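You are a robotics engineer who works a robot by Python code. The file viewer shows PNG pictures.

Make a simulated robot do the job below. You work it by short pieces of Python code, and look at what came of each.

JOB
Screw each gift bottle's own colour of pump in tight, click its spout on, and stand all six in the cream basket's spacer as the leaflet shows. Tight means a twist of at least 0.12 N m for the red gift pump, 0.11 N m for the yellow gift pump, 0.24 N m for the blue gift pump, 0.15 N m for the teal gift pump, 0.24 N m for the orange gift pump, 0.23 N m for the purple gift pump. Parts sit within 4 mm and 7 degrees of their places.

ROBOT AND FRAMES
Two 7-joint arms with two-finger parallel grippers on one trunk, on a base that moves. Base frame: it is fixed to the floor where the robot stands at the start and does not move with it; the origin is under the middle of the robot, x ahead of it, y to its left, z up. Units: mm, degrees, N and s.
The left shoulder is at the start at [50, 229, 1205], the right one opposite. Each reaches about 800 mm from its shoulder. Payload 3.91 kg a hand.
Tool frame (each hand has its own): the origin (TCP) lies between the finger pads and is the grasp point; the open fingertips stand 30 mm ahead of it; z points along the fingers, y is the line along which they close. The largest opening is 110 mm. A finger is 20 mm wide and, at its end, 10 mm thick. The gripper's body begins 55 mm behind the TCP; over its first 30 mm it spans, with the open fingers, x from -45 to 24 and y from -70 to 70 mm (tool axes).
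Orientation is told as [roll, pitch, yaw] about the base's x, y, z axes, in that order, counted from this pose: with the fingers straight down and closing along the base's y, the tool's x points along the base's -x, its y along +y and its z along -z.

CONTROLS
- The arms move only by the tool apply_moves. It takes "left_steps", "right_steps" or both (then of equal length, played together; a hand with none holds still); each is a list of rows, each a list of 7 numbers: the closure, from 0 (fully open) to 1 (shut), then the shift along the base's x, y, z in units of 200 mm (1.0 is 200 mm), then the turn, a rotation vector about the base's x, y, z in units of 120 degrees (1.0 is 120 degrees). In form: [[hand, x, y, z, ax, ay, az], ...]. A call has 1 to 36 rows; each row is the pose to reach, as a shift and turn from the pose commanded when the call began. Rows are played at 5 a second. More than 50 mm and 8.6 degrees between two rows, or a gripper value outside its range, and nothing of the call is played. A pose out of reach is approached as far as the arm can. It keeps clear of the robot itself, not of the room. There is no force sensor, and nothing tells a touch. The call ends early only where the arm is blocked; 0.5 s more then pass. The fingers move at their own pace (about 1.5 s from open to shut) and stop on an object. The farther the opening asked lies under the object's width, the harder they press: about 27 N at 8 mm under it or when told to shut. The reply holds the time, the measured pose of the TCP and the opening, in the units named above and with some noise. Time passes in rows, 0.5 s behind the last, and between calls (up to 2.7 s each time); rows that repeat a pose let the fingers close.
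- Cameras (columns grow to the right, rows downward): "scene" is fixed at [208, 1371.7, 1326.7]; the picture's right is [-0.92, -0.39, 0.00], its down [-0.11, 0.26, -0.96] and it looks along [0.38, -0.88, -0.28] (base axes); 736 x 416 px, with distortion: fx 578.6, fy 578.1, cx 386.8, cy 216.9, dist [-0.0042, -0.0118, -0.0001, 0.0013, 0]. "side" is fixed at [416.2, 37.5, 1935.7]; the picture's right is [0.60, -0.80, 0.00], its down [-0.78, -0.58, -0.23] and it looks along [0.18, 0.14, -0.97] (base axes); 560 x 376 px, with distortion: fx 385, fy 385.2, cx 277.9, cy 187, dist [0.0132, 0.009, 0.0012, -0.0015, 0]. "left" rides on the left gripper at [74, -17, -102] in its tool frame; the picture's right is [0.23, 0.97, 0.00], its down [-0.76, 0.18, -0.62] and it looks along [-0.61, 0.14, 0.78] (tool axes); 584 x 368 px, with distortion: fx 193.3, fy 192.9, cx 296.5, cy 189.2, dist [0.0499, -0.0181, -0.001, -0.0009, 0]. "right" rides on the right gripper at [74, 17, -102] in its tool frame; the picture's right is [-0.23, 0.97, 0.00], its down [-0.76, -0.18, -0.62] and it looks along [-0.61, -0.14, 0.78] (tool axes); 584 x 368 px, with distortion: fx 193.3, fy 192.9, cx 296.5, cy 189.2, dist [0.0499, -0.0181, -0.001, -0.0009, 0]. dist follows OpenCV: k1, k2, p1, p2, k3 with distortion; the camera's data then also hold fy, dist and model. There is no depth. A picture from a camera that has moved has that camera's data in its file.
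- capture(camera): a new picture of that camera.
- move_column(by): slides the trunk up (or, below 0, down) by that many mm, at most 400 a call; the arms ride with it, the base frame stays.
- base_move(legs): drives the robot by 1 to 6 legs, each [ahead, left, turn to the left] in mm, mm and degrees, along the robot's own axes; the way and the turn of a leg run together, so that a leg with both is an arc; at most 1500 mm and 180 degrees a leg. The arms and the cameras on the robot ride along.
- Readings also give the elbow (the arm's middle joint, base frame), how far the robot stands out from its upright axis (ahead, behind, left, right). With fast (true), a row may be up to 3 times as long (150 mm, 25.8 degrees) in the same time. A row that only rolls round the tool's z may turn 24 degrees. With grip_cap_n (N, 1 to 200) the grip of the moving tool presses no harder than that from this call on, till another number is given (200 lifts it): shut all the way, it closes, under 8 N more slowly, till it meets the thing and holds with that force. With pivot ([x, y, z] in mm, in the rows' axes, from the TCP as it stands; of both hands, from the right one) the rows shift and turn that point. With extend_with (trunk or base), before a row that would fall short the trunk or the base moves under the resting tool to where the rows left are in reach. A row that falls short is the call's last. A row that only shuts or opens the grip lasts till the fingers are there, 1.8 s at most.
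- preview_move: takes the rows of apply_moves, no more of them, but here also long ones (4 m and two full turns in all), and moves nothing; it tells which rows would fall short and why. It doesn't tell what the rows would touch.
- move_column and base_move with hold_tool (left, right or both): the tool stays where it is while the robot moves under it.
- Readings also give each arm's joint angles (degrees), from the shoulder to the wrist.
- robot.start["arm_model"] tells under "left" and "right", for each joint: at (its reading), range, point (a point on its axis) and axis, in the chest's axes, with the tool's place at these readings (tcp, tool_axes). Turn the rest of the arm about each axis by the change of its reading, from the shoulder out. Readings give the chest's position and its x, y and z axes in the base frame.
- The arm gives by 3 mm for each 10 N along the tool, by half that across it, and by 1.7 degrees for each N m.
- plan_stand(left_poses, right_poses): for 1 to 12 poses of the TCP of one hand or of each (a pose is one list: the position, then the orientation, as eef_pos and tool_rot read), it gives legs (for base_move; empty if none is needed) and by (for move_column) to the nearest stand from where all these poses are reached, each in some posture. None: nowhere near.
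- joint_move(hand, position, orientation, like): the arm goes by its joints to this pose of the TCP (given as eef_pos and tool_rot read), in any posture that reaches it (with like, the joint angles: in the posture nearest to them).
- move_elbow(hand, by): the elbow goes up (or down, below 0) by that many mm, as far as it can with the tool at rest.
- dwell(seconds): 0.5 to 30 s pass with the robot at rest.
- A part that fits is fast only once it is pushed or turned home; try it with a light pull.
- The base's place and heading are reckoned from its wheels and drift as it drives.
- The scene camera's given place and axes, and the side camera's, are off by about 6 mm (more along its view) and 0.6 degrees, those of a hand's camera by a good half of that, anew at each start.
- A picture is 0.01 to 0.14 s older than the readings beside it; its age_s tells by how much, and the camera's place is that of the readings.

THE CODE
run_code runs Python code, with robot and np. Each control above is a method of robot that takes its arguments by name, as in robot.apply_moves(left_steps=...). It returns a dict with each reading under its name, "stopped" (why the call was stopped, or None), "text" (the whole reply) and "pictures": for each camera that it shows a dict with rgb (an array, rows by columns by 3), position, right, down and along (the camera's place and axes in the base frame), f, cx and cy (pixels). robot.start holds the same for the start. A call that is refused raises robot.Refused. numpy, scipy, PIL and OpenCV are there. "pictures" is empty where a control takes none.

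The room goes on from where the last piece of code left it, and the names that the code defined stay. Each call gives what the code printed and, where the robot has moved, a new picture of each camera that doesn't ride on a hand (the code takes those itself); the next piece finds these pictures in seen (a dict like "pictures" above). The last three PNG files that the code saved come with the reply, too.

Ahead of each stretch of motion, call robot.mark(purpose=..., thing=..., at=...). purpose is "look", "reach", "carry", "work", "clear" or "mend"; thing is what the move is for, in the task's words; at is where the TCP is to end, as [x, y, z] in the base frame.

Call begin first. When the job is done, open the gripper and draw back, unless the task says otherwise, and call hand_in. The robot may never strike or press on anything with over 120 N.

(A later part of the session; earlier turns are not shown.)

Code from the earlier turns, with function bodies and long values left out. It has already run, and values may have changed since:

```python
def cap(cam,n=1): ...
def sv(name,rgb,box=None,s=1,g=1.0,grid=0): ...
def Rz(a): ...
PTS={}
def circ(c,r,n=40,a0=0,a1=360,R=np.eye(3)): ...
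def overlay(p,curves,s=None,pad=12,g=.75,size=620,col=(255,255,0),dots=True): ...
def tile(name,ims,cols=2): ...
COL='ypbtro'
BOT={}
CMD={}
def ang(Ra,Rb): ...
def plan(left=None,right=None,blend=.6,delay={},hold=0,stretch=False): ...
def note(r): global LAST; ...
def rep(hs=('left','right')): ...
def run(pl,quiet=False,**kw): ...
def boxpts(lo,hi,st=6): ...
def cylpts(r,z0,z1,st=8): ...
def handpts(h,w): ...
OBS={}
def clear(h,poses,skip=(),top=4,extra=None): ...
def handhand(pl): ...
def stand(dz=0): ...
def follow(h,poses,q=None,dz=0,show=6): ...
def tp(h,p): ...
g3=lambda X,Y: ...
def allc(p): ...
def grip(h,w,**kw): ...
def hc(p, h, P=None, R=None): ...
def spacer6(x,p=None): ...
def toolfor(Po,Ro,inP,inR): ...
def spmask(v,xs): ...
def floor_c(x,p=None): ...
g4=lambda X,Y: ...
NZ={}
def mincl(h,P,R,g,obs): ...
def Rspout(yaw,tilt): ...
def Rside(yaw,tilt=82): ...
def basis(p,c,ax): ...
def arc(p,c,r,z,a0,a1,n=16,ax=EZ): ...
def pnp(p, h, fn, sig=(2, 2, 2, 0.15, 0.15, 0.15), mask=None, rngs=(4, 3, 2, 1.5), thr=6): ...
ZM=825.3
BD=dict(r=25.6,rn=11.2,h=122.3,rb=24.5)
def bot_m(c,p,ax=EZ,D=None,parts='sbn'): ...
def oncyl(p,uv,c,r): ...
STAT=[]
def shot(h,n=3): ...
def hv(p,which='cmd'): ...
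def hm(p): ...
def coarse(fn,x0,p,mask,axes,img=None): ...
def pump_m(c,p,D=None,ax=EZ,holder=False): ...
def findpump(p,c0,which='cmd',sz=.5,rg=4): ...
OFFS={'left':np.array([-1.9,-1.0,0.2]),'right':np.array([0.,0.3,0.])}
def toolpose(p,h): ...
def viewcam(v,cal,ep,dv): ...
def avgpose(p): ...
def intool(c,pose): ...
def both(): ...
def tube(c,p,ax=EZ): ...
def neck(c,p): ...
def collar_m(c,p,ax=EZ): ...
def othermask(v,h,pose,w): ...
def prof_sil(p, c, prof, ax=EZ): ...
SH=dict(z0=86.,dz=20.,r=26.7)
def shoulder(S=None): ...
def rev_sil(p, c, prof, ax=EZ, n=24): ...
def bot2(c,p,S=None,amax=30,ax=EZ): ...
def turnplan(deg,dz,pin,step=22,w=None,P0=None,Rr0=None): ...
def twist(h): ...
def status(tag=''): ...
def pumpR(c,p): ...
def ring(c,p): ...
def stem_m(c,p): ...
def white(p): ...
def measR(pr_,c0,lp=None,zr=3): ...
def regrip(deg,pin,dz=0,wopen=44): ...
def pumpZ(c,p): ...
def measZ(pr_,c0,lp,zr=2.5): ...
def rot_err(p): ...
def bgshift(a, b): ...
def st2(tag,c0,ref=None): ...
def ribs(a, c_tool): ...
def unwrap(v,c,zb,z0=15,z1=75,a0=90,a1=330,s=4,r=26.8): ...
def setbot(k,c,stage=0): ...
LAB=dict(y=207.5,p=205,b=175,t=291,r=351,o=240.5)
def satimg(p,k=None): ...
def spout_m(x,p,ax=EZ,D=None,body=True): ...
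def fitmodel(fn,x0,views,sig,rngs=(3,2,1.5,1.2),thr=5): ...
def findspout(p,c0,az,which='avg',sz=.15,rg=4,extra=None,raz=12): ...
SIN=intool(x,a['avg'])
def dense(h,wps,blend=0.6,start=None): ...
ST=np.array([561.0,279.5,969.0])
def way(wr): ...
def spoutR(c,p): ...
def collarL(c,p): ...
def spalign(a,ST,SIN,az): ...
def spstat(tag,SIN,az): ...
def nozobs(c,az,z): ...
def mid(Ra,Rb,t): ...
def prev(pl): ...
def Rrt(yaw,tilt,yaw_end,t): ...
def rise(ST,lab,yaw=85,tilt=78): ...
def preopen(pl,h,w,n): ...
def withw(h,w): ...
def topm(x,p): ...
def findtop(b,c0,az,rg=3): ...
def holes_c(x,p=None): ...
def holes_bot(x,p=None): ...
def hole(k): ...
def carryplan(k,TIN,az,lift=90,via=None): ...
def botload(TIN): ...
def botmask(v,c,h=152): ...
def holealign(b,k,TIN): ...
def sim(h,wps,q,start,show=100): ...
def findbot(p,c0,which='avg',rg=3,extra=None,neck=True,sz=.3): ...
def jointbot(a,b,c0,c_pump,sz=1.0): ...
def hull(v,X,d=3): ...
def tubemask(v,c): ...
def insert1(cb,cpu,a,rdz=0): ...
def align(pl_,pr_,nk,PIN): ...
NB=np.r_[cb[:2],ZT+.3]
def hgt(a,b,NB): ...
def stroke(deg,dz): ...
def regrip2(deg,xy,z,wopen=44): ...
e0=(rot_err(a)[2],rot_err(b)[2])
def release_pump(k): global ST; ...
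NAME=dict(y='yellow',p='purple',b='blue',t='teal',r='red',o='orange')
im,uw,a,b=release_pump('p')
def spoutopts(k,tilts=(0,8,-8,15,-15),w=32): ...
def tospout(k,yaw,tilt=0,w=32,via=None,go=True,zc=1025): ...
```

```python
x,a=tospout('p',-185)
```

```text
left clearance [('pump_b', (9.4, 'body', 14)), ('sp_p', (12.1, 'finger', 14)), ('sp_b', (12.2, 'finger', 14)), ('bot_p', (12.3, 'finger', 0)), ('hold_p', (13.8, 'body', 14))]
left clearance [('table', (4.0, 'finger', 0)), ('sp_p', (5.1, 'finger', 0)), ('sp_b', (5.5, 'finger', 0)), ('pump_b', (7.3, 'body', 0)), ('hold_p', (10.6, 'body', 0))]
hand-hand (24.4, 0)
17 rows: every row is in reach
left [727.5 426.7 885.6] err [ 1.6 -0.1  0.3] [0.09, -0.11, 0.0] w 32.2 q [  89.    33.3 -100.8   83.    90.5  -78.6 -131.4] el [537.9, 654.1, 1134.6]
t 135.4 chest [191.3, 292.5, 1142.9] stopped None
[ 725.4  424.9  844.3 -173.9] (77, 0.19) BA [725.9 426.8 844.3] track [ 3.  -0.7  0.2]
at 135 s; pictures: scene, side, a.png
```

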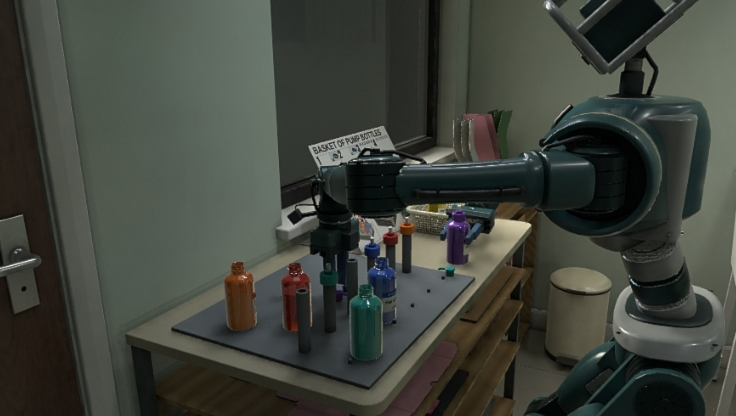

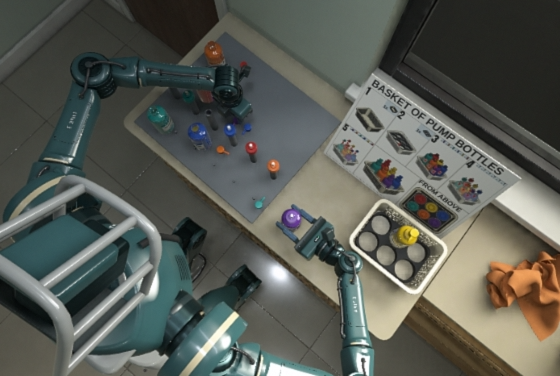

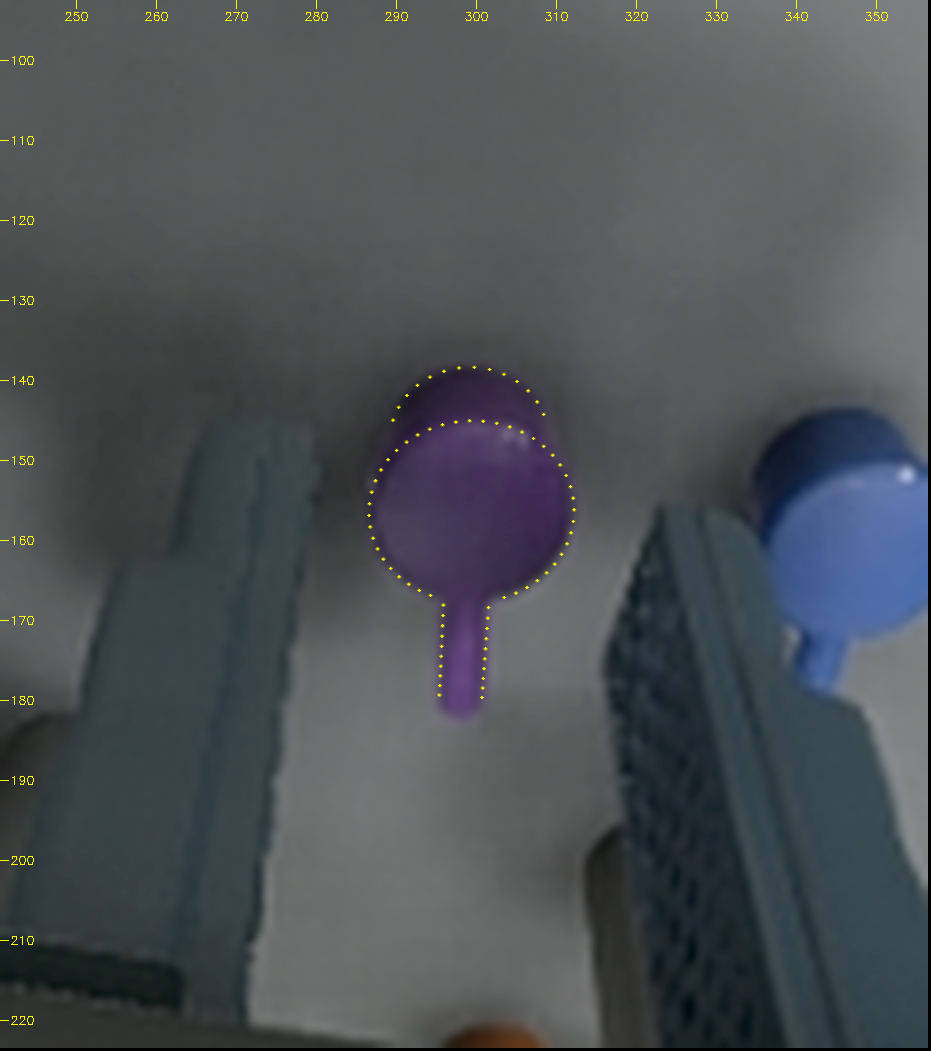

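```python
for h in('left','right'):
    L=[(t,b_) for hh,t,b_ in STAT[2:] if hh==h]; T=np.array([l[0] for l in L]); B=np.array([l[1] for l in L])
    print(h,len(L),'tool mean',T.mean(0),'sd',T.std(0),'base mean',B.mean(0),'sd',B.std(0))
print([(np.round(t,1).tolist(),np.round(b_,1).tolist()) for hh,t,b_ in STAT if hh=='left'])
```

```text
left 33 tool mean [1.2 0.3 0.1] sd [1.3 1.2 0.7] base mean [ 0.5 -0.7 -0.1] sd [1.6 1.2 0.7]
right 34 tool mean [0.1 0.2 0.4] sd [0.8 0.8 1. ] base mean [0.3 0.4 0. ] sd [0.7 0.9 0.9]
[([-1.5, -1.7, 0.1], [2.0, -1.1, -0.1]), ([0.5, -0.4, 0.4], [-0.3, -0.6, -0.4]), ([0.5, -0.3, 0.4], [-0.3, -0.5, -0.4]), ([-0.5, 0.3, -0.1], [0.4, 0.4, 0.1]), ([1.9, -1.0, 0.5], [-1.5, -1.6, -0.5]), ([1.1, -0.0, 0.8], [-1.0, -0.4, -0.8]), ([-0.7, -0.5, 0.0], [0.9, -0.2, -0.0]), ([0.0, 0.9, 0.9], [-0.3, 0.8, -0.9]), ([0.1, 1.0, 0.8], [-0.4, 0.9, -0.8]), ([0.3, 3.4, 1.2], [3.3, -0.3, -1.2]), ([1.8, -1.6, 0.8], [2.1, -1.2, -0.8]), ([2.3, 0.7, -0.4], [-1.4, -2.0, 0.4]), ([2.3, 0.7, -0.4], [-1.4, -2.0, 0.4]), ([0.7, 2.1, -0.7], [1.4, 1.7, 0.7]), ([3.3, 3.7, 0.7], [4.6, -1.8, -0.7]), ([1.4, -0.8, -0.9], [1.2, -1.0, 0.9]), ([2.5, 0.0, -1.0], [0.7, -2.4, 1.0]), ([2.8, -0.6, 0.9], [2.7, -0.8, -0.9]), ([2.6, -0.7, -1.0], [2.6, -0.6, 1.0]), ([-0.6, 0.1, -0.6], [0.5, 0.3, 0.6]), ([0.2, 0.0, 0.1], [-0.2, -0.0, -0.1]), ([-1.1, -1.2, 0.5], [1.3, -0.8, -0.5]), ([0.1, -1.2, 0.5], [0.2, -1.2, -0.5]), ([-0.7, 0.1, -0.1], [0.6, 0.3, 0.1]), ([1.9, -0.2, 0.0], [-1.8, -0.8, -0.0]), ([2.0, 0.0, -0.9], [-1.9, -0.7, 0.9]), ([0.4, 2.7, -0.3], [-1.4, 2.3, 0.3]), ([0.6, 0.9, -1.1], [-0.9, 0.6, 1.1]), ([1.5, -1.2, 1.4], [-1.0, -1.7, -1.4]), ([0.2, 0.0, 0.7], [-0.2, -0.0, -0.7]), ([3.1, 0.6, 0.1], [1.0, -2.9, -0.1]), ([2.0, -0.1, -0.5], [-0.9, -1.7, 0.5]), ([2.5, 1.8, 0.4], [1.1, -2.9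, -0.4]), ([3.4, -0.2, 0.3], [2.9, -1.8, -0.3]), ([2.9, 0.9, 0.1], [2.8, -1.2, -0.1])]
at 135 s; pictures: none, as the robot has not moved
```

```python
OFFS['left']=np.array([-.6,-.6,.1])
def takespout(k,x,w=32):
    global SIN,SAZ
    R=CMD['left'][1]; c=np.r_[.6*x[:2]+.4*PTS['sp_'+k][:2],844.4]; Ps=c-[0,0,6.5]-R[:,2]*22
    pl=plan(left=[(Ps+[0,0,14],None,w,14),(Ps,None,w,10)]); pl['left'].append((Ps,R,8)); run(pl)
    a=shot('left'); a['avg']=avgpose(a); x2,q,vl=findspout(a,c,x[3],sz=.2,rg=3.2,raz=4); SIN=intool(x2,a['avg']); SAZ=a['avg'][1].T@Rz(x2[3])@np.array([1.,0,0]); print(x2,q,'SIN',SIN)
    OBS.pop('sp_'+k); return overlay(vl,spout_m(x2,vl),s=8,pad=15,g=.7),x2
def carryspout(k,x2,go=True,sign=None,out=(0,0)):
    Pc,Rc,_=CMD['left']; dyaw=(LAB[k]-x2[3]+180)%360-180
    if sign is not None and np.sign(dyaw)!=sign: dyaw+=360*sign
    Rt=Rz(dyaw)@Rc; Pt=ST+[0,0,24]-Rt@SIN; robot.mark(purpose='carry',thing=NAME[k]+' spout',at=(Pt-[0,0,18]).tolist())
    pl=plan(left=[(Pc+[0,0,30],None,None,22),(Pc+[out[0],out[1],155],None,None,38),(np.r_[(Pc+Pt)[:2]/2,1028],Rz(dyaw/2)@Rc),(Pt+[0,0,22],Rt),(Pt,None,None,16)],blend=.6)
    ld=np.vstack([SIN+cylpts(11,0,18),SIN+np.linspace(0,30,8)[:,None]*SAZ]); print('turn',dyaw); clear('left',pl['left'],skip=('table',),extra=ld); handhand(pl); prev(pl)
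    if not go: return pl
    run(pl); a=shot('left'); a['avg']=avgpose(a); d,im=spalign(a,ST,SIN,LAB[k]); print('track',a['avg'][0]-CMD['left'][0]); return a,d,im
x[:2]+=[-.7,.2]; im1,x2=takespout('p',x)
a,d,im2=carryspout('p',x2); b=shot('right'); b['avg']=avgpose(b); vr=hv(b,'avg')
tile('a.png',[im1,im2,overlay(vr,pumpR(ST,vr)+spoutR(a['avg'][0]+a['avg'][1]@SIN,vr),s=4,pad=14,g=.8)],3)
```

```text
left [725.3 426.8 859.6] err [ 0.1  1.  -0.3] [0.1, -0.01, -0.0] w 18.8 q [  86.6   32.4 -102.5   82.    89.1  -75.5 -131.2] el [539.5, 646.9, 1125.3]
t 137.3 chest [191.8, 291.2, 1146.5] stopped None
[ 724.4  425.4  844.4 -174.4] (41, 0.14) SIN [-1.6  0.5 15.1]
turn 11.919737304864157
left clearance [('pump_b', (6.0, 'body', 0)), ('bot_p', (7.8, 'finger', 15)), ('hold_p', (11.0, 'body', 0)), ('hold_b', (11.3, 'body', 0))]
hand-hand (51.5, 15)
16 rows: every row is in reach
left [ 569.5  109.7 1002. ] err [-0.3  1.1 -0.5] [0.1, 0.01, -0.02] w 18.8 q [102.1 -13.1 -94.5  72.3 103.4 -86.9 -84.7] el [543.6, 411.5, 1203.7]
t 141.0 chest [192.2, 293.0, 1143.3] stopped None
stem [567.3 107.7 963.4] (42, 0.23) spout [568.9 108.5 987.1 197.5] offset [-1.59, -0.85, -23.7]
track [ 0.6  0.7 -0.3]
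at 141 s; pictures: scene, side, a.png
```

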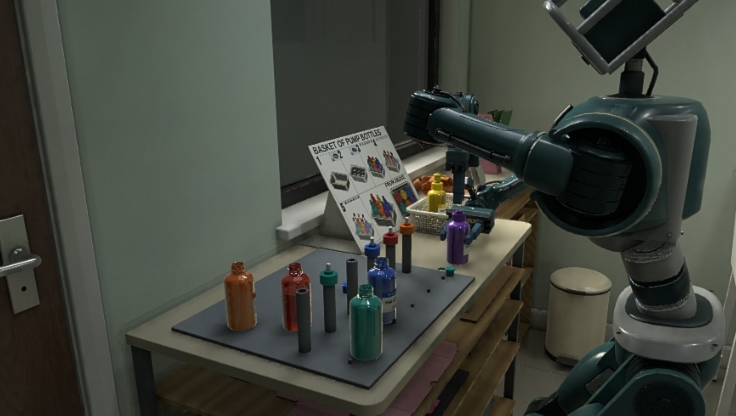

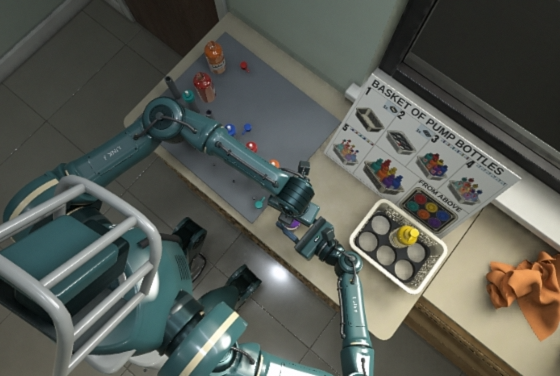

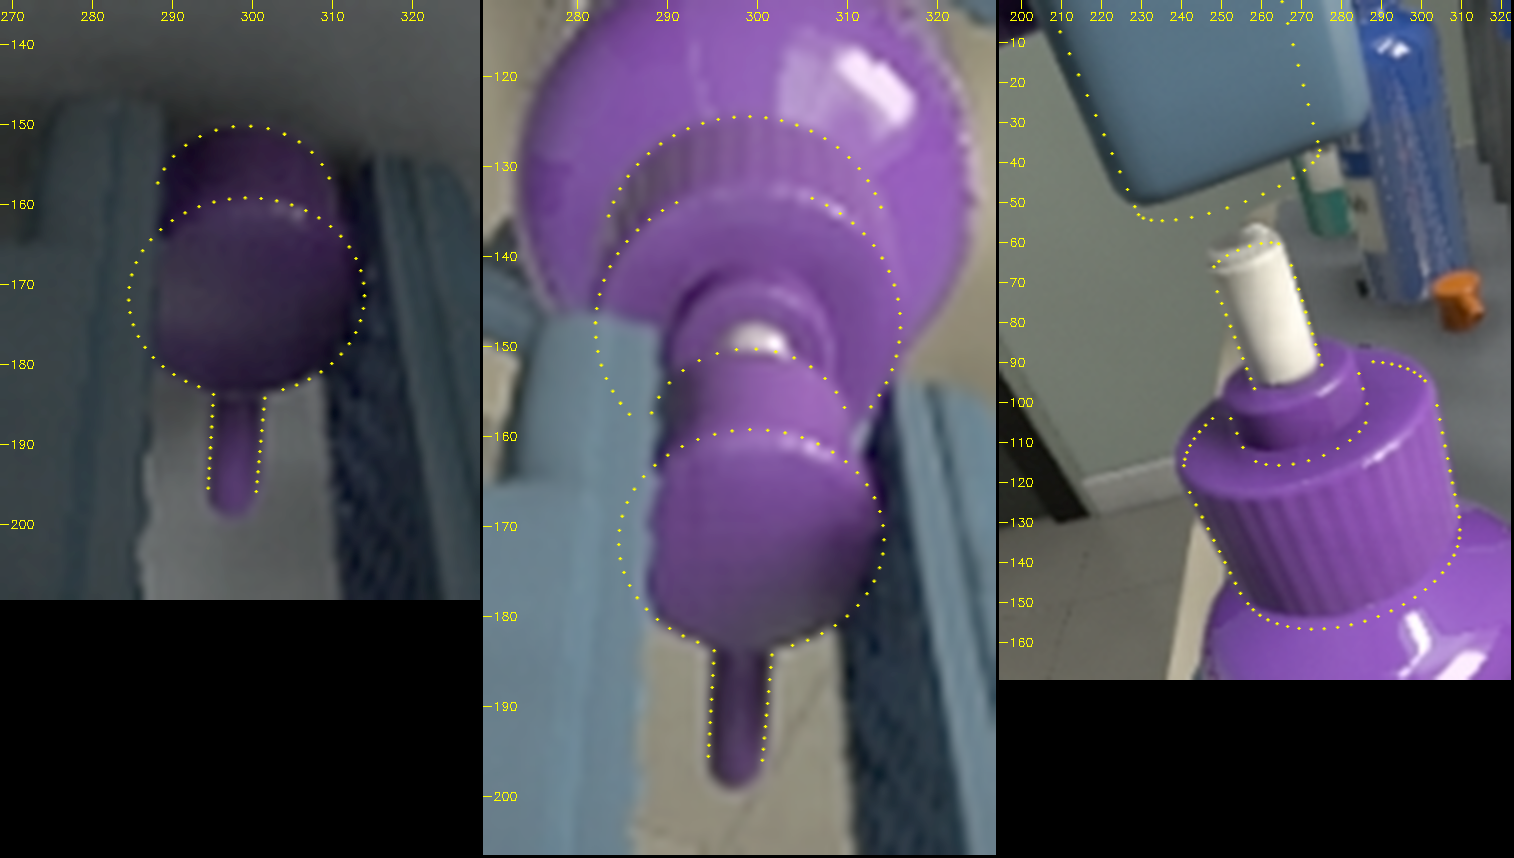

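```python
def spstat(tag,k):
    a,b=both(); vl=hv(a,'avg'); vr=hv(b,'avg'); xs_=np.r_[a['avg'][0]+a['avg'][1]@SIN,LAB[k]]
    mr=hm(b)|othermask(vr,'left',a['avg'],a['w']+2)|hull(vr,[circ(xs_[:3]+[0,0,z],11) for z in(0,-19)]); fn=lambda x,pp:collar_m(x,pp)[:5]
    cr=coarse(fn,ST,vr,mr,[np.arange(-1.6,1.7,.4),[0],np.arange(-3,3.1,.4)]); cr,q=fitmodel(fn,cr,[(vr,mr)],[.5,.1,1],(1.5,1.2),thr=3)
    print(tag,'spout top',xs_[:3],'stem top',cr,q,'above stem %.1f'%(xs_[2]-cr[2]),'L',a['avg'][0]-CMD['left'][0],'R',b['avg'][0]-CMD['right'][0],'w',a['w'])
    return [overlay(vl,spout_m(xs_,vl),s=6,pad=18,g=.7),overlay(vr,fn(cr,vr)+spoutR(xs_,vr),s=4,pad=20,g=.8)],a,b,cr
def press(k,dxy,travel):
    Pc=CMD['left'][0]; robot.mark(purpose='work',thing=NAME[k]+' spout',at=(Pc+[0,0,-travel+4]).tolist())
    run(plan(left=[(Pc+[*dxy,-2.5],None,None,3),(Pc+[*dxy,-travel],None,None,5)],blend=.4),quiet=True)
    return spstat('home',k)
ims,a1,b1,cr=press('p',(-.7,-.3),23.5); tile('a.png',ims,2)
```

```text
home spout top [568.  106.2 967.6] stem top [568.2 107.8 960.7] (47, 0.51) above stem 6.9 L [ 0.5 -1.3  3.7] R [-0.4 -1.  -3.6] w 18.8
at 143 s; pictures: scene, side, a.png
```

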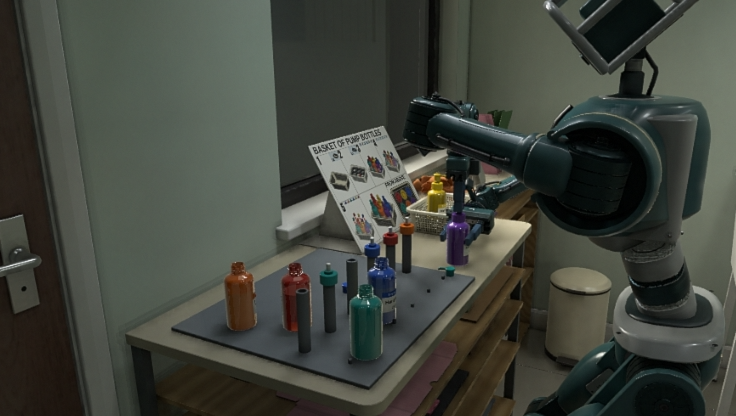

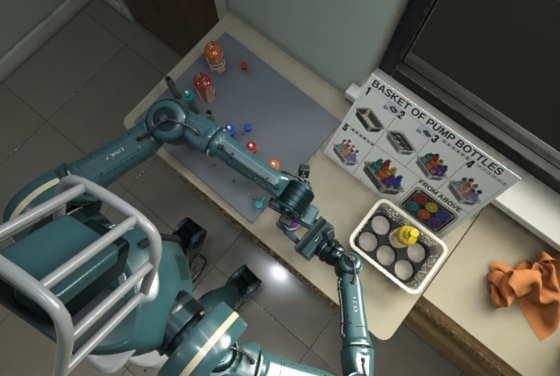

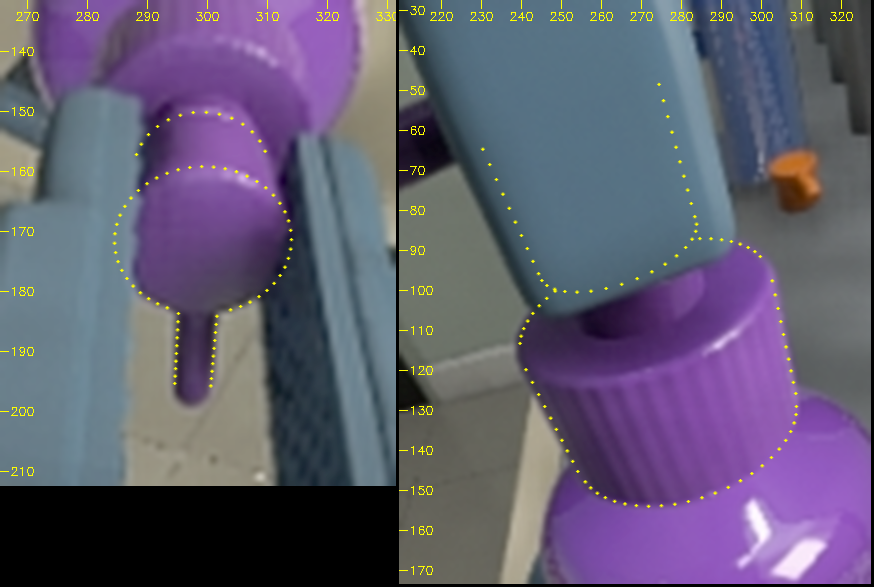

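```python
ims,a,b,cr=spstat('now','p'); tile('a.png',ims,2)
sv('b.png',cap('side')['rgb'],s=2,g=.85);
sv('c.png',b['rgb'],s=2,g=.85);
rep()
print(SH,BD)
```

```text
now spout top [568.  106.2 967.6] stem top [568.2 107.8 960.7] (47, 0.5) above stem 6.9 L [ 0.5 -1.3  3.7] R [-0.4 -1.  -3.6] w 18.8
left [568.9 107.3 983.1] err [-0.2 -1.   4.1] [0.06, 0.31, -0.22] w 18.8 q [100.  -13.4 -95.7  72.4 102.  -85.5 -84.4] el [541.5, 404.8, 1191.7]
right [566.8 101.5 890.3] err [-0.8 -1.8 -3.5] [-0.18, 0.23, 0.08] w 53.0 q [  53.6   67.1  -85.2  102.4  -15.6   48.4 -112. ] el [319.3, -223.1, 1060.7]
t 142.6 chest [192.2, 293.0, 1143.3] stopped None
{'z0': 89.0, 'dz': 16.0, 'r': 26.9} {'r': np.float64(26.68), 'rn': np.float64(11.31), 'h': np.float64(122.82), 'rb': np.float64(24.87)}
at 143 s; pictures: a.png, b.png, c.png
```

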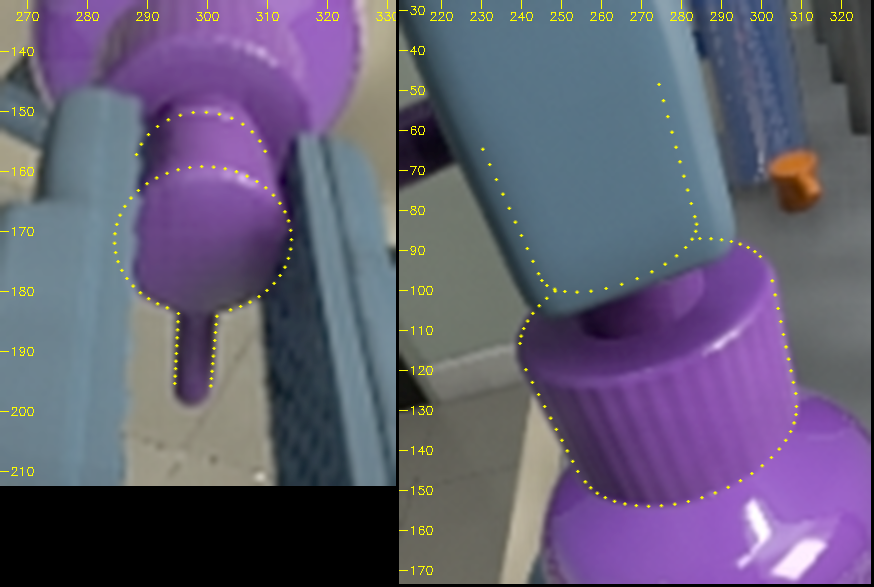

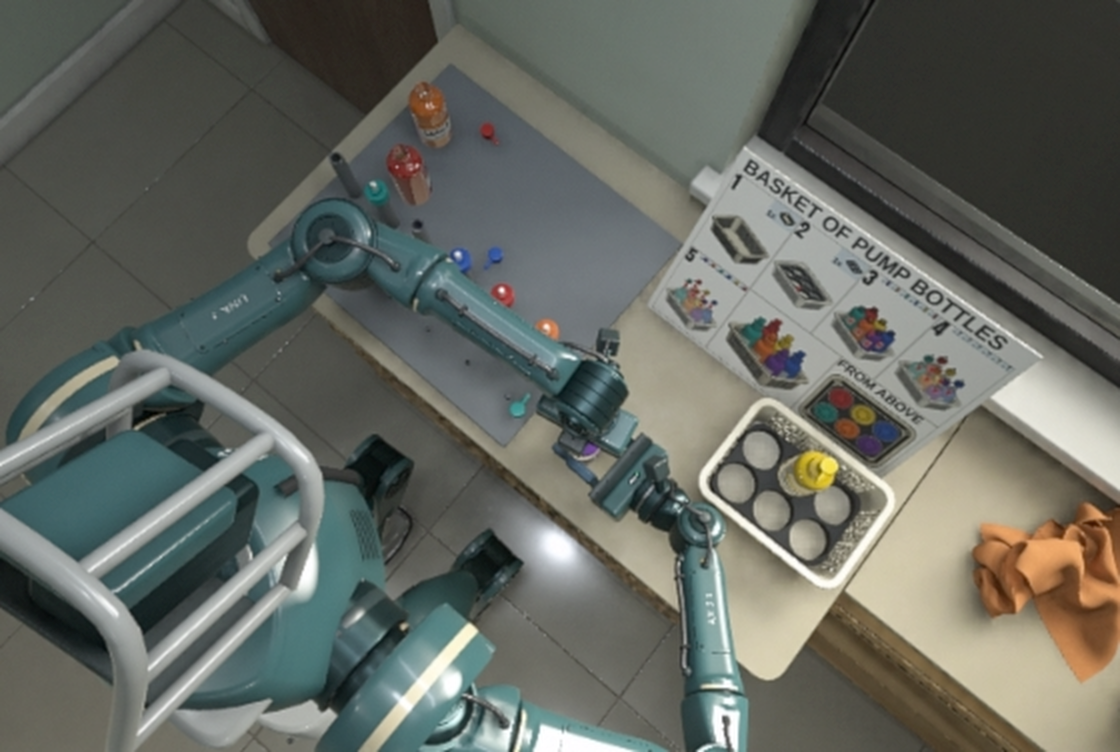

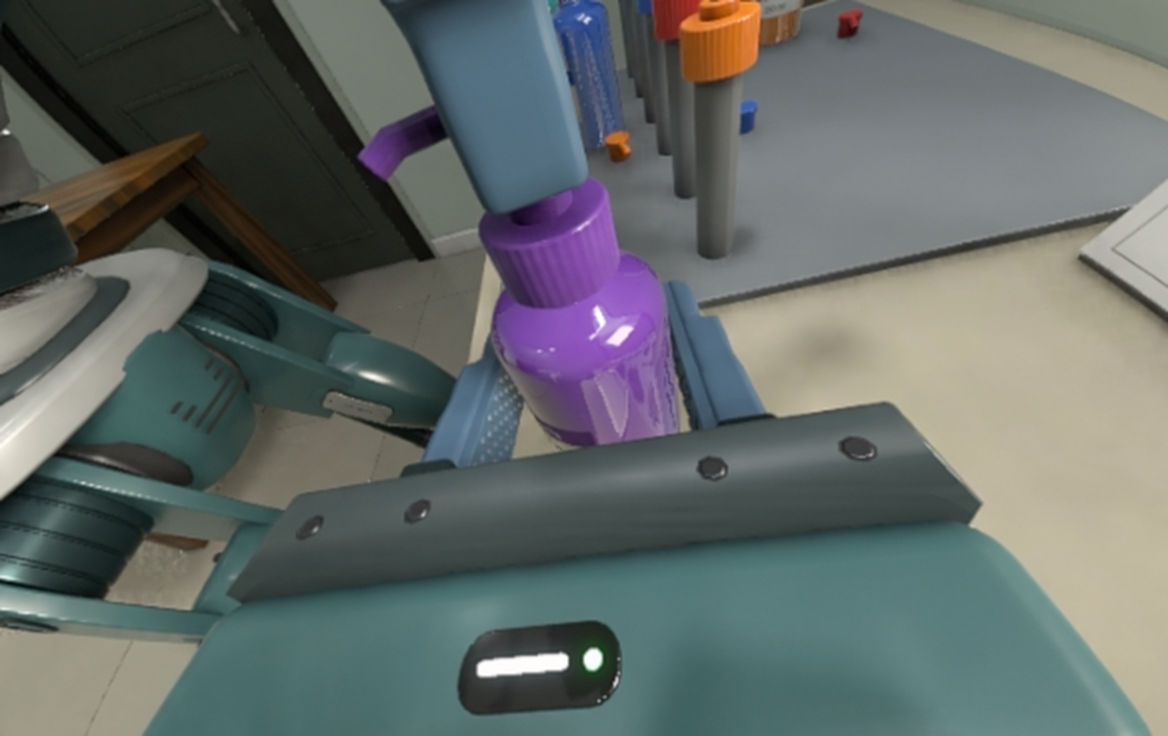

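```python
Pc=CMD['left'][0].copy()
robot.mark(purpose='work',thing='purple spout',at=(Pc+[0,0,-3]).tolist())
run(plan(left=[(Pc+[0,0,-3.5],None,None,4)],blend=.3),quiet=True)
ims,a,b,cr=spstat('more','p'); tile('a.png',ims,2)
```

```text
more spout top [567.7 106.  967.4] stem top [568.  107.8 960.4] (47, 0.53) above stem 7.1 L [ 0.2 -1.5  7. ] R [-0.5 -1.1 -3.8] w 18.8
at 143 s; pictures: scene, side, a.png
```

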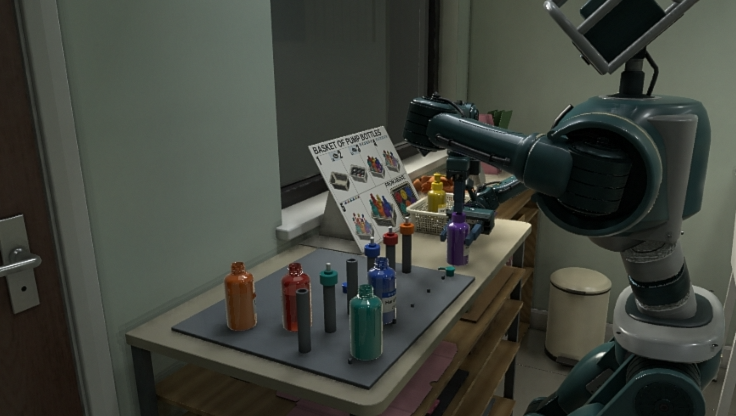

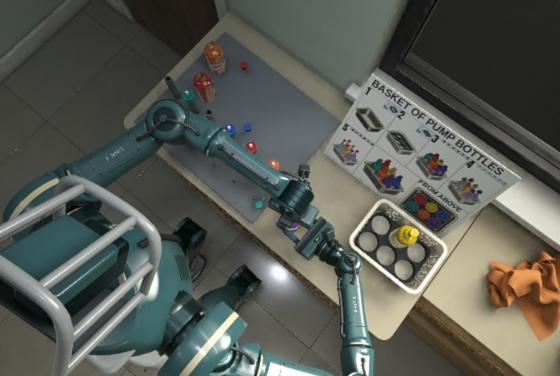

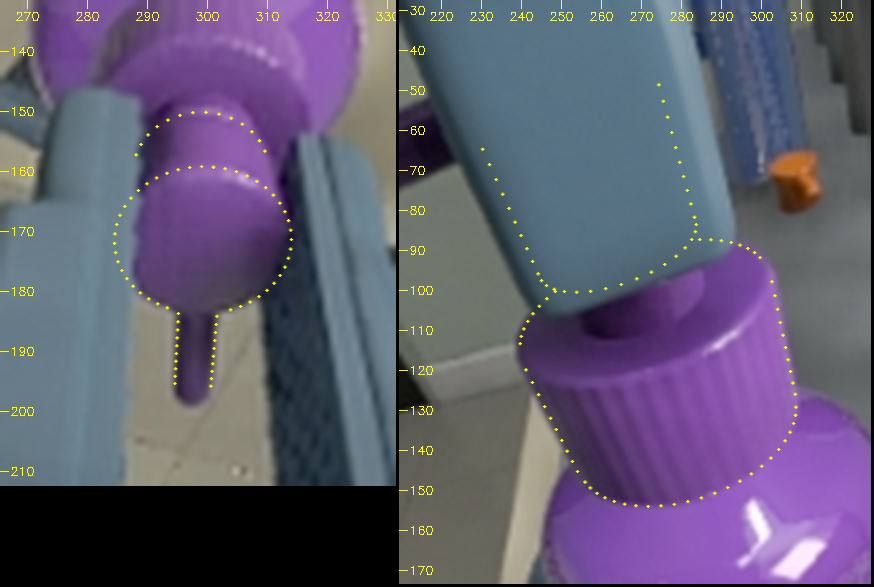

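```python
Pc=CMD['left'][0].copy(); Pr=CMD['right'][0].copy()
robot.mark(purpose='work',thing='purple spout',at=(Pc+[0,0,9]).tolist())
run(plan(left=[(Pc+[0,-.8,11.5],None,None,5)],right=[(Pr+[0,-.8,-3.6],None,None,4)],blend=.4),quiet=True)
ims,a,b,cr=spstat('pull','p'); tile('a.png',ims,2)
```

```text
pull spout top [567.9 105.8 968.4] stem top [568.7 107.8 962.7] (46, 0.4) above stem 5.7 L [ 0.4 -1.  -3.5] R [0.3 0.2 1.7] w 18.8
at 144 s; pictures: scene, side, a.png
```

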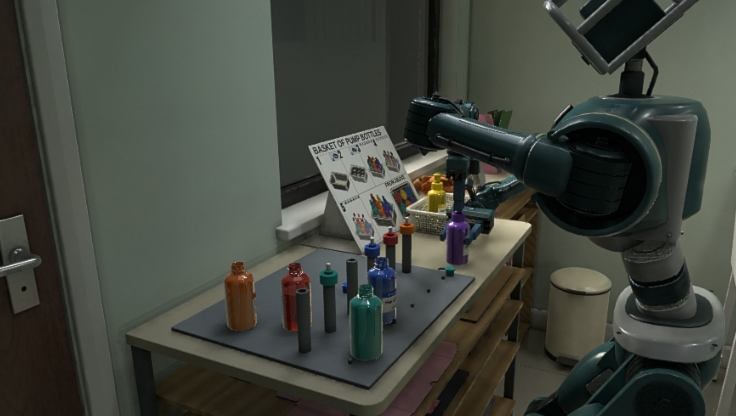

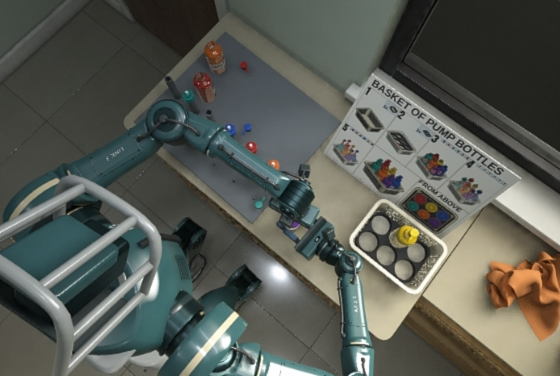

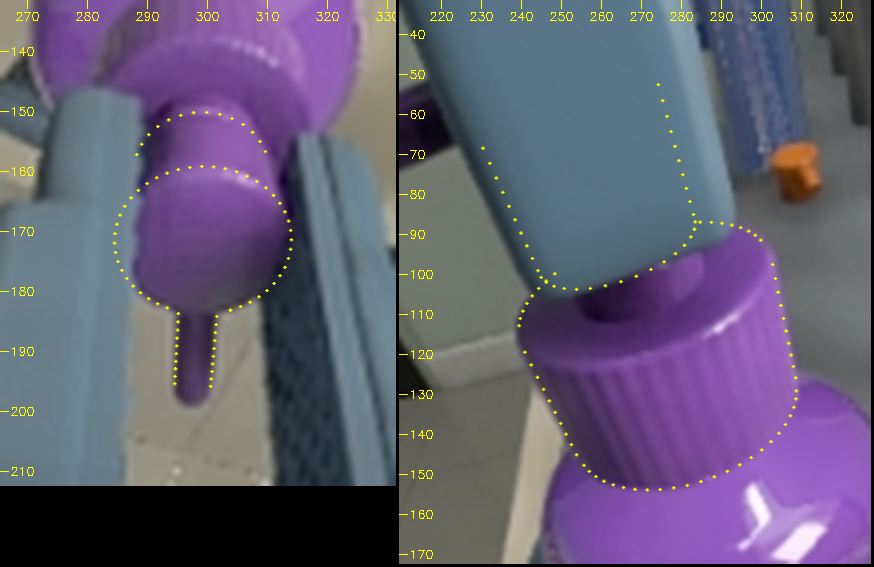

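```python
ST=np.array([568.2,107.4,960.9]); NB=np.array([568.0,107.6,817.4])
setbot('p',NB,2); OBS['noz_p']=nozobs(ST,LAB['p'],ST[2]+4)
def yawof(R): return np.degrees(np.arctan2(-R[1,0],-R[0,0]))
print('left yaw',yawof(CMD['left'][1]))
def leave(k,yaw,tilt=0,zc=1030,via=None,w=46):
    Pc,Rc,_=CMD['left']; R=Rspout(yaw,tilt); Pg=np.r_[BOT[k][:2],ZM+110.5]-R[:,2]*30
    y0=yawof(Rc); y0=(y0+270)%360-270
    wp=[(Pc+[0,0,42],None,None,28)]+(via or [])+[(np.r_[(Pc+Pg)[:2]/2,zc],Rspout((y0+yaw)/2,tilt/2),w),(np.r_[Pg[:2],zc-8],R,w),(Pg+[0,0,27],None,w,26)]
    return wp,Pg,R
sav={h:list(CMD[h]) for h in CMD}
CMD['left']=[CMD['left'][0]+[0,0,-3.5],CMD['left'][1],36]; withw('right',76)
wp,Pg,Rg=leave('b',-85)
pl=plan(left=wp,right=rise(ST,LAB['p'])[1:],delay={'right':4})
clear('left',pl['left'][1:]); clear('right',pl['right']); handhand(pl); clear('left',[(Pg,Rg,46)])
follow('left',pl['left']); follow('right',pl['right'])
for h in sav: CMD[h]=sav[h]
print(len(pl['left']))
```

```text
left yaw -173.08026269513584
left clearance [('bot_p', (9.1, 'finger', 0)), ('noz_p', (16.5, 'finger', 0)), ('bot_b', (18.0, 'finger', 19)), ('hold_p', (31.9, 'finger', 19))]
right clearance [('noz_p', (7.1, 'finger', 9)), ('bot_p', (8.0, 'finger', 20)), ('basket', (12.0, 'body', 0)), ('table', (33.3, 'body', 0))]
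hand-hand (40.9, 0)
left clearance [('bot_b', (8.2, 'finger', 0)), ('hold_p', (18.0, 'finger', 0)), ('pump_b', (58.2, 'finger', 0)), ('pump_t', (62.1, 'finger', 0))]
  0 [569. 107. 987.] [100. -13. -95.  72. 102. -86. -84.] 0.0 elbow [ 544.  407. 1194.]
  6 [ 585.  249. 1029.] [109.  13. -97.  98. 108. -85. -51.] 0.0 elbow [ 553.  547. 1239.]
  12 [ 607.  445. 1022.] [ 114.   47. -106.  115.  106.  -86.  -22.] 0.0 elbow [ 480.  717. 1230.]
  18 [610. 468. 993.] [ 112.   51. -109.  116.  102.  -83.  -19.] 0.0 elbow [ 471.  733. 1216.]
  20 [610. 468. 993.] [ 112.   51. -109.  116.  102.  -83.  -19.] 0.0 elbow [ 471.  733. 1216.]
  0 [568. 103. 890.] [  53.   67.  -85.  102.  -15.   48. -113.] 0.0 elbow [ 321. -224. 1062.]
  6 [567.  99. 911.] [ 67.  71. -92. 110. -34.  43. -90.] 0.0 elbow [ 320. -232. 1096.]
  12 [568. 107. 961.] [ 100.   60. -104.  121.  -76.   62.   -8.] 0.0 elbow [ 381. -208. 1170.]
  18 [568. 107. 961.] [ 108.   45. -110.  119.  -82.   77.   46.] 0.0 elbow [ 435. -160. 1210.]
  20 [568. 107. 957.] [ 108.   44. -110.  119.  -82.   77.   50.] 0.0 elbow [ 439. -157. 1210.]
21
at 144 s; pictures: none, as the robot has not moved
```

```python
robot.mark(purpose='clear',thing='purple spout',at=(CMD['left'][0]+[0,0,-3.5]).tolist())
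P=CMD['left'][0]+[0,0,-3.5]; Rl=CMD['left'][1]; Pr,Rr,_=CMD['right']
run({'left':[(P,Rl,8),(P,Rl,36)],'right':[(Pr,Rr,40),(Pr,Rr,76)]},quiet=True)
wp,Pg,Rg=leave('b',-85)
robot.mark(purpose='reach',thing='purple gift bottle (right hand), blue gift bottle (left hand)',at=(ST+[0,0,-3.6]).tolist())
pl=plan(left=wp,right=rise(ST,LAB['p'])[1:],delay={'right':4}); run(pl)
a,b=both()
x,q,v=findtop(b,ST,LAB['p']); print('top',x,q,'in tool',intool(x,b['avg']))
xb,qb,imb=findbot(a,np.r_[BOT['b'][:2],ZM]); print('blue',xb,qb,BOT['b'])
tile('a.png',[overlay(v,topm(x,v),s=6,pad=30,g=.75),imb],2); sv('b.png',a['rgb'],s=2,g=.8);
```

```text
left [610.8 467.4 993.2] err [ 1.1 -0.6  0.4] [-0.19, -0.12, -0.2] w 45.6 q [ 109.4   51.3 -106.   115.7  100.6  -84.2  -19.2] el [472.6, 731.0, 1208.7]
right [566.8 107.1 957.4] err [-1.4 -0.3  0.1] [-0.06, 0.19, 0.0] w 48.0 q [ 106.2   44.5 -108.3  118.9  -83.    78.7   50.5] el [440.4, -158.7, 1206.2]
t 149.7 chest [191.8, 292.8, 1143.9] stopped None
top [567.  107.2 961.1 195.4] (105, 0.47) in tool [-0.5  0.3 -3.6]
blue [611.7 465.9 825.1] (81, 0.48) [609.7 468.  947.5]
at 150 s; pictures: scene, side, a.png, b.png
```

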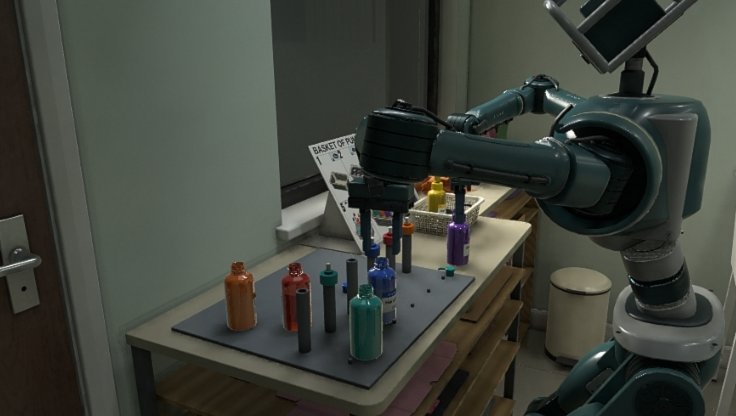

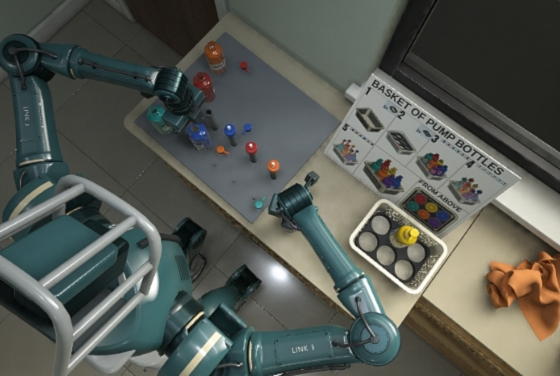

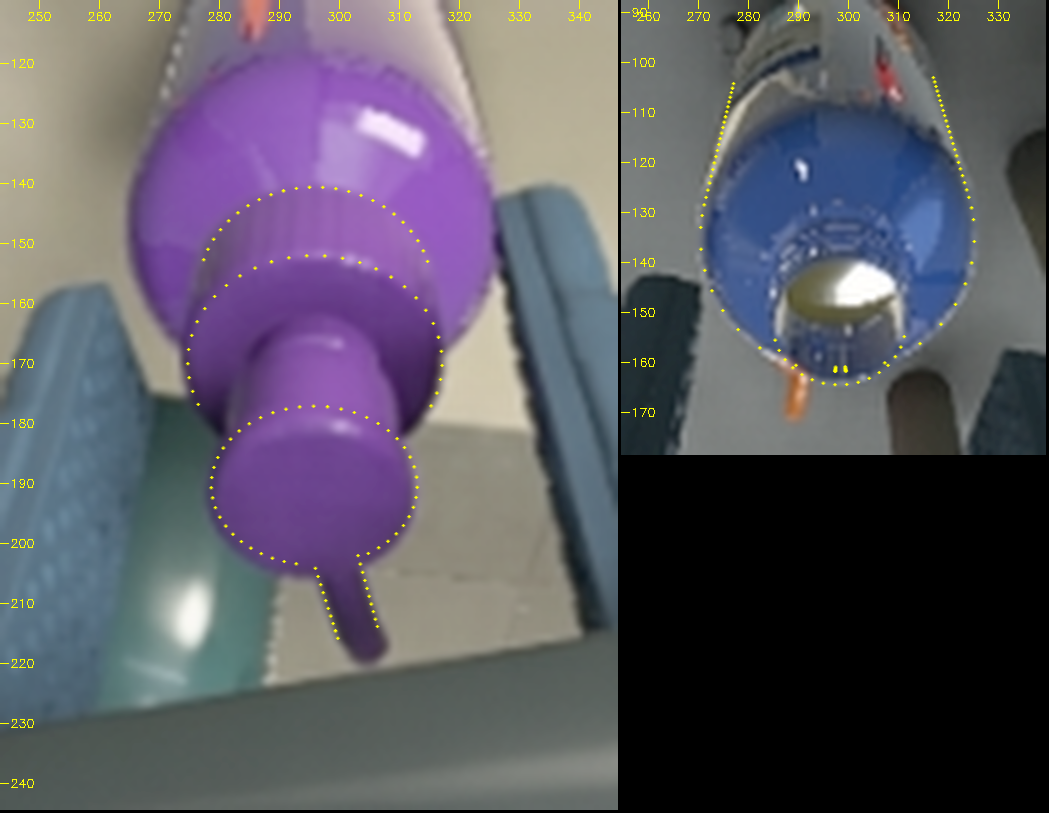

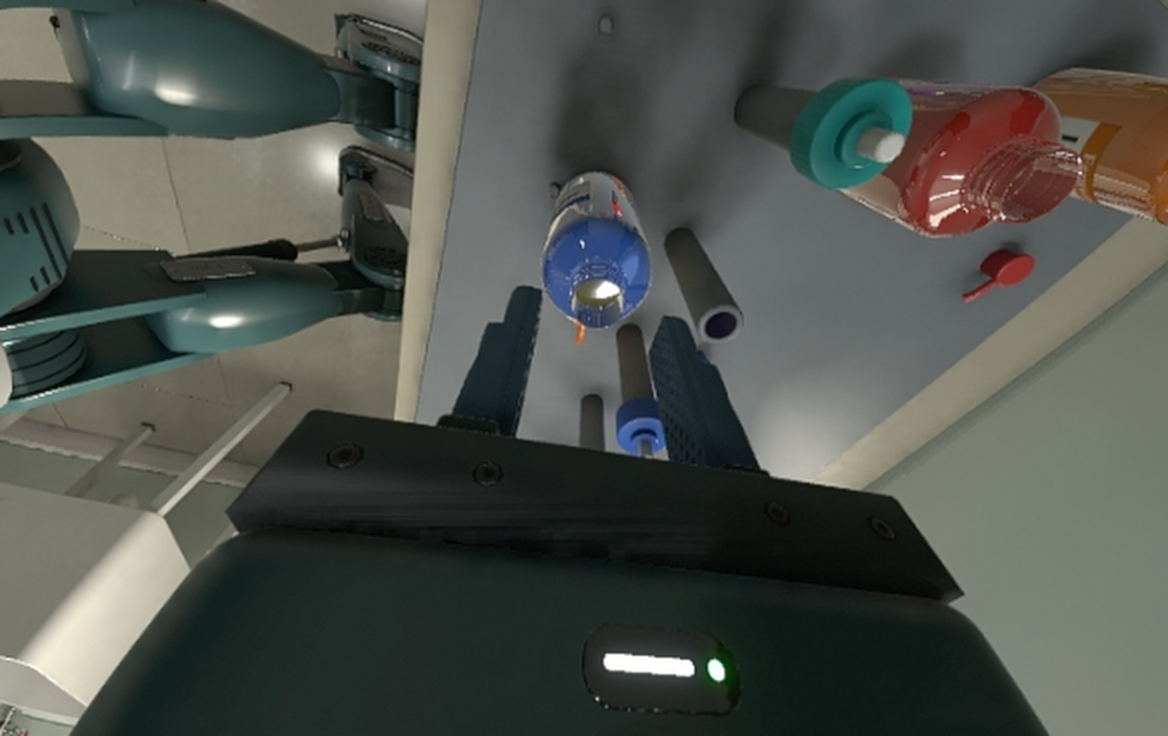

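```python
Pl=np.r_[610.4,466.8,ZM+140.5]; Rl=CMD['left'][1]
robot.mark(purpose='reach',thing='blue gift bottle',at=Pl.tolist())
pl=plan(left=[(Pl+[0,0,14],None,44,14),(Pl,None,42,10)]); pl['left'].append((Pl,Rl,12))
n=len(pl['left']); Pr,Rr,_=CMD['right']; pl['right']=[(Pr,Rr,48)]*(n-1)+[(Pr,Rr,20)]
run(pl)
a,b=both()
x,q,v=findtop(b,ST,LAB['p']); TIN=intool(x,b['avg']); print('top',x,q,'TIN',TIN); azp=x[3]
xb,qb,imb=findbot(a,xb,neck=False); BINL=intool(xb,a['avg']); print('blue',xb,qb,'in tool',BINL)
tile('a.png',[overlay(v,topm(x,v),s=6,pad=30,g=.75),imb],2)
sv('b.png',unwrap(hv(a,'avg'),xb,ZM,a0=20,a1=190));
```

```text
left [609.9 465.8 965.3] err [-0.5 -1.  -0.5] [-0.1, -0.01, 0.1] w 23.4 q [ 106.2   50.9 -107.3  115.9   97.3  -81.5  -18.2] el [477.4, 733.1, 1199.8]
right [566.8 107.  957.4] err [-1.4 -0.4  0.1] [-0.06, 0.19, 0.0] w 30.6 q [ 106.2   44.6 -108.3  118.9  -83.    78.7   50.4] el [440.4, -158.7, 1206.2]
t 151.6 chest [191.7, 292.8, 1143.9] stopped None
top [567.1 107.5 961.  196. ] (73, 0.31) TIN [-0.4  0.  -3.5]
blue [612.8 464.3 825.1] (62, 0.36) in tool [ -1.8   0.9 140.7]
at 152 s; pictures: scene, side, a.png, b.png
```

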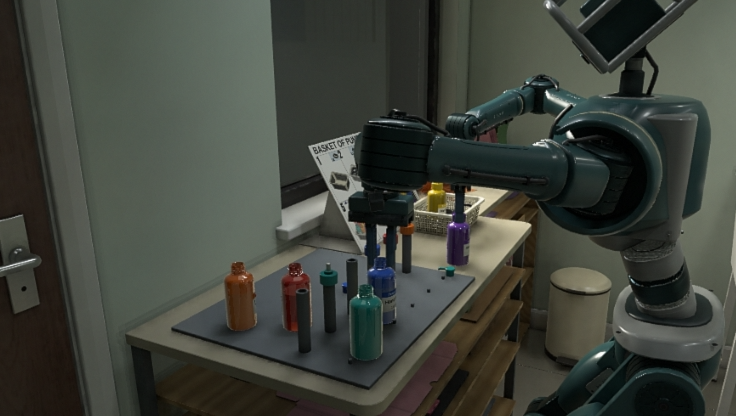

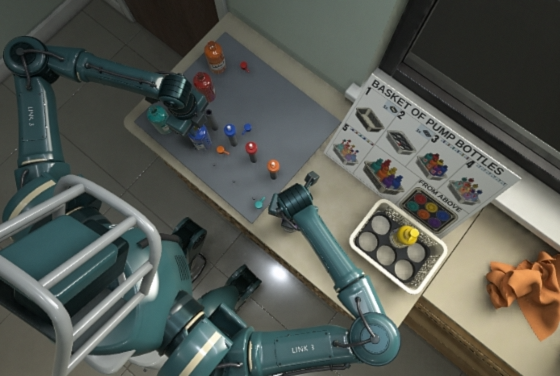

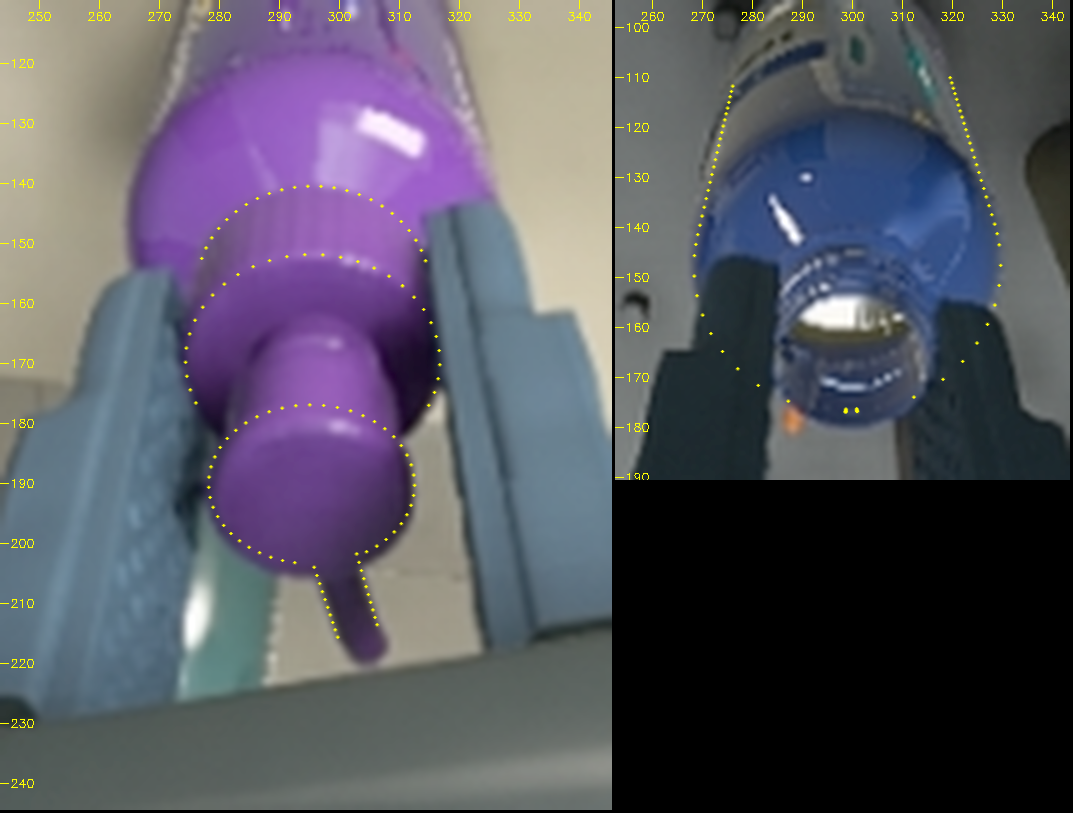

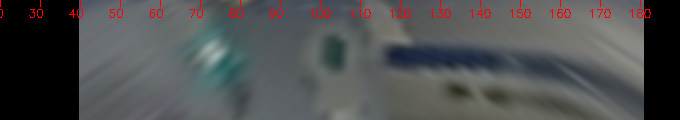

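```python
LAB['b']=179.5; ZT=817.3
def fetchplan(k,BINL,lab=191,lift=48,via=(),dyaw=None,Rend=None):
    Pc,Rc,_=CMD['left']; dyaw=((lab-LAB[k]+180)%360-180) if dyaw is None else dyaw
    Rt=Rz(dyaw)@Rc; Pt=np.r_[568,110,ZT]-Rt@BINL; n=len(via)+1
    wp=[(Pc+[0,0,16],None,None,14),(Pc+[0,0,lift],None,None,32)]+[(np.r_[v[:2],Pc[2]+(v[2] if len(v)>2 else lift)],Rz(dyaw*(v[3] if len(v)>3 else (i+1)/n))@Rc,None,40) for i,v in enumerate(via)]+[(Pt+[0,0,48],Rt,None,40),(Pt+[0,0,12],None,None,22),(Pt,None,None,7)]
    return wp,Pt,dyaw
def loadL(BINL): return BINL+np.vstack([cylpts(27,-95,0),circ([0,0,0],14,10)])
OBS.pop('bot_p'); OBS.pop('noz_p'); OBS.pop('bot_b')
wr,Pb,Rb=carryplan('p',TIN,azp,via=(612,-160))
wl,Pt,dyaw=fetchplan('b',BINL,via=[(588,330),(572,200)])
pl=plan(left=wl,right=wr)
clear('right',pl['right'][3:-3],skip=('table',),extra=botload(TIN),top=5); clear('left',pl['left'][2:],skip=('table',),extra=loadL(BINL),top=5); handhand(pl); prev(pl)
print(Pb,Pt,dyaw)
```

```text
right clearance [('basket', (14.6, 'load', 9)), ('bot_y', (30.8, 'load', 8)), ('noz_y', (31.7, 'load', 7)), ('sp_t', (95.1, 'load', 0)), ('leaflet', (113.5, 'load', 10))]
left clearance [('pump_b', (22.5, 'load', 2)), ('sp_o', (23.1, 'load', 0)), ('hold_p', (23.7, 'load', 0)), ('hold_b', (27.8, 'load', 2)), ('sp_t', (28.3, 'load', 7))]
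hand-hand (226.6, 4)
17 rows: every row is in reach
[ 649.5 -223.5  994.2] [566.6 111.5 958. ] 11.5
at 152 s; pictures: scene, side
```

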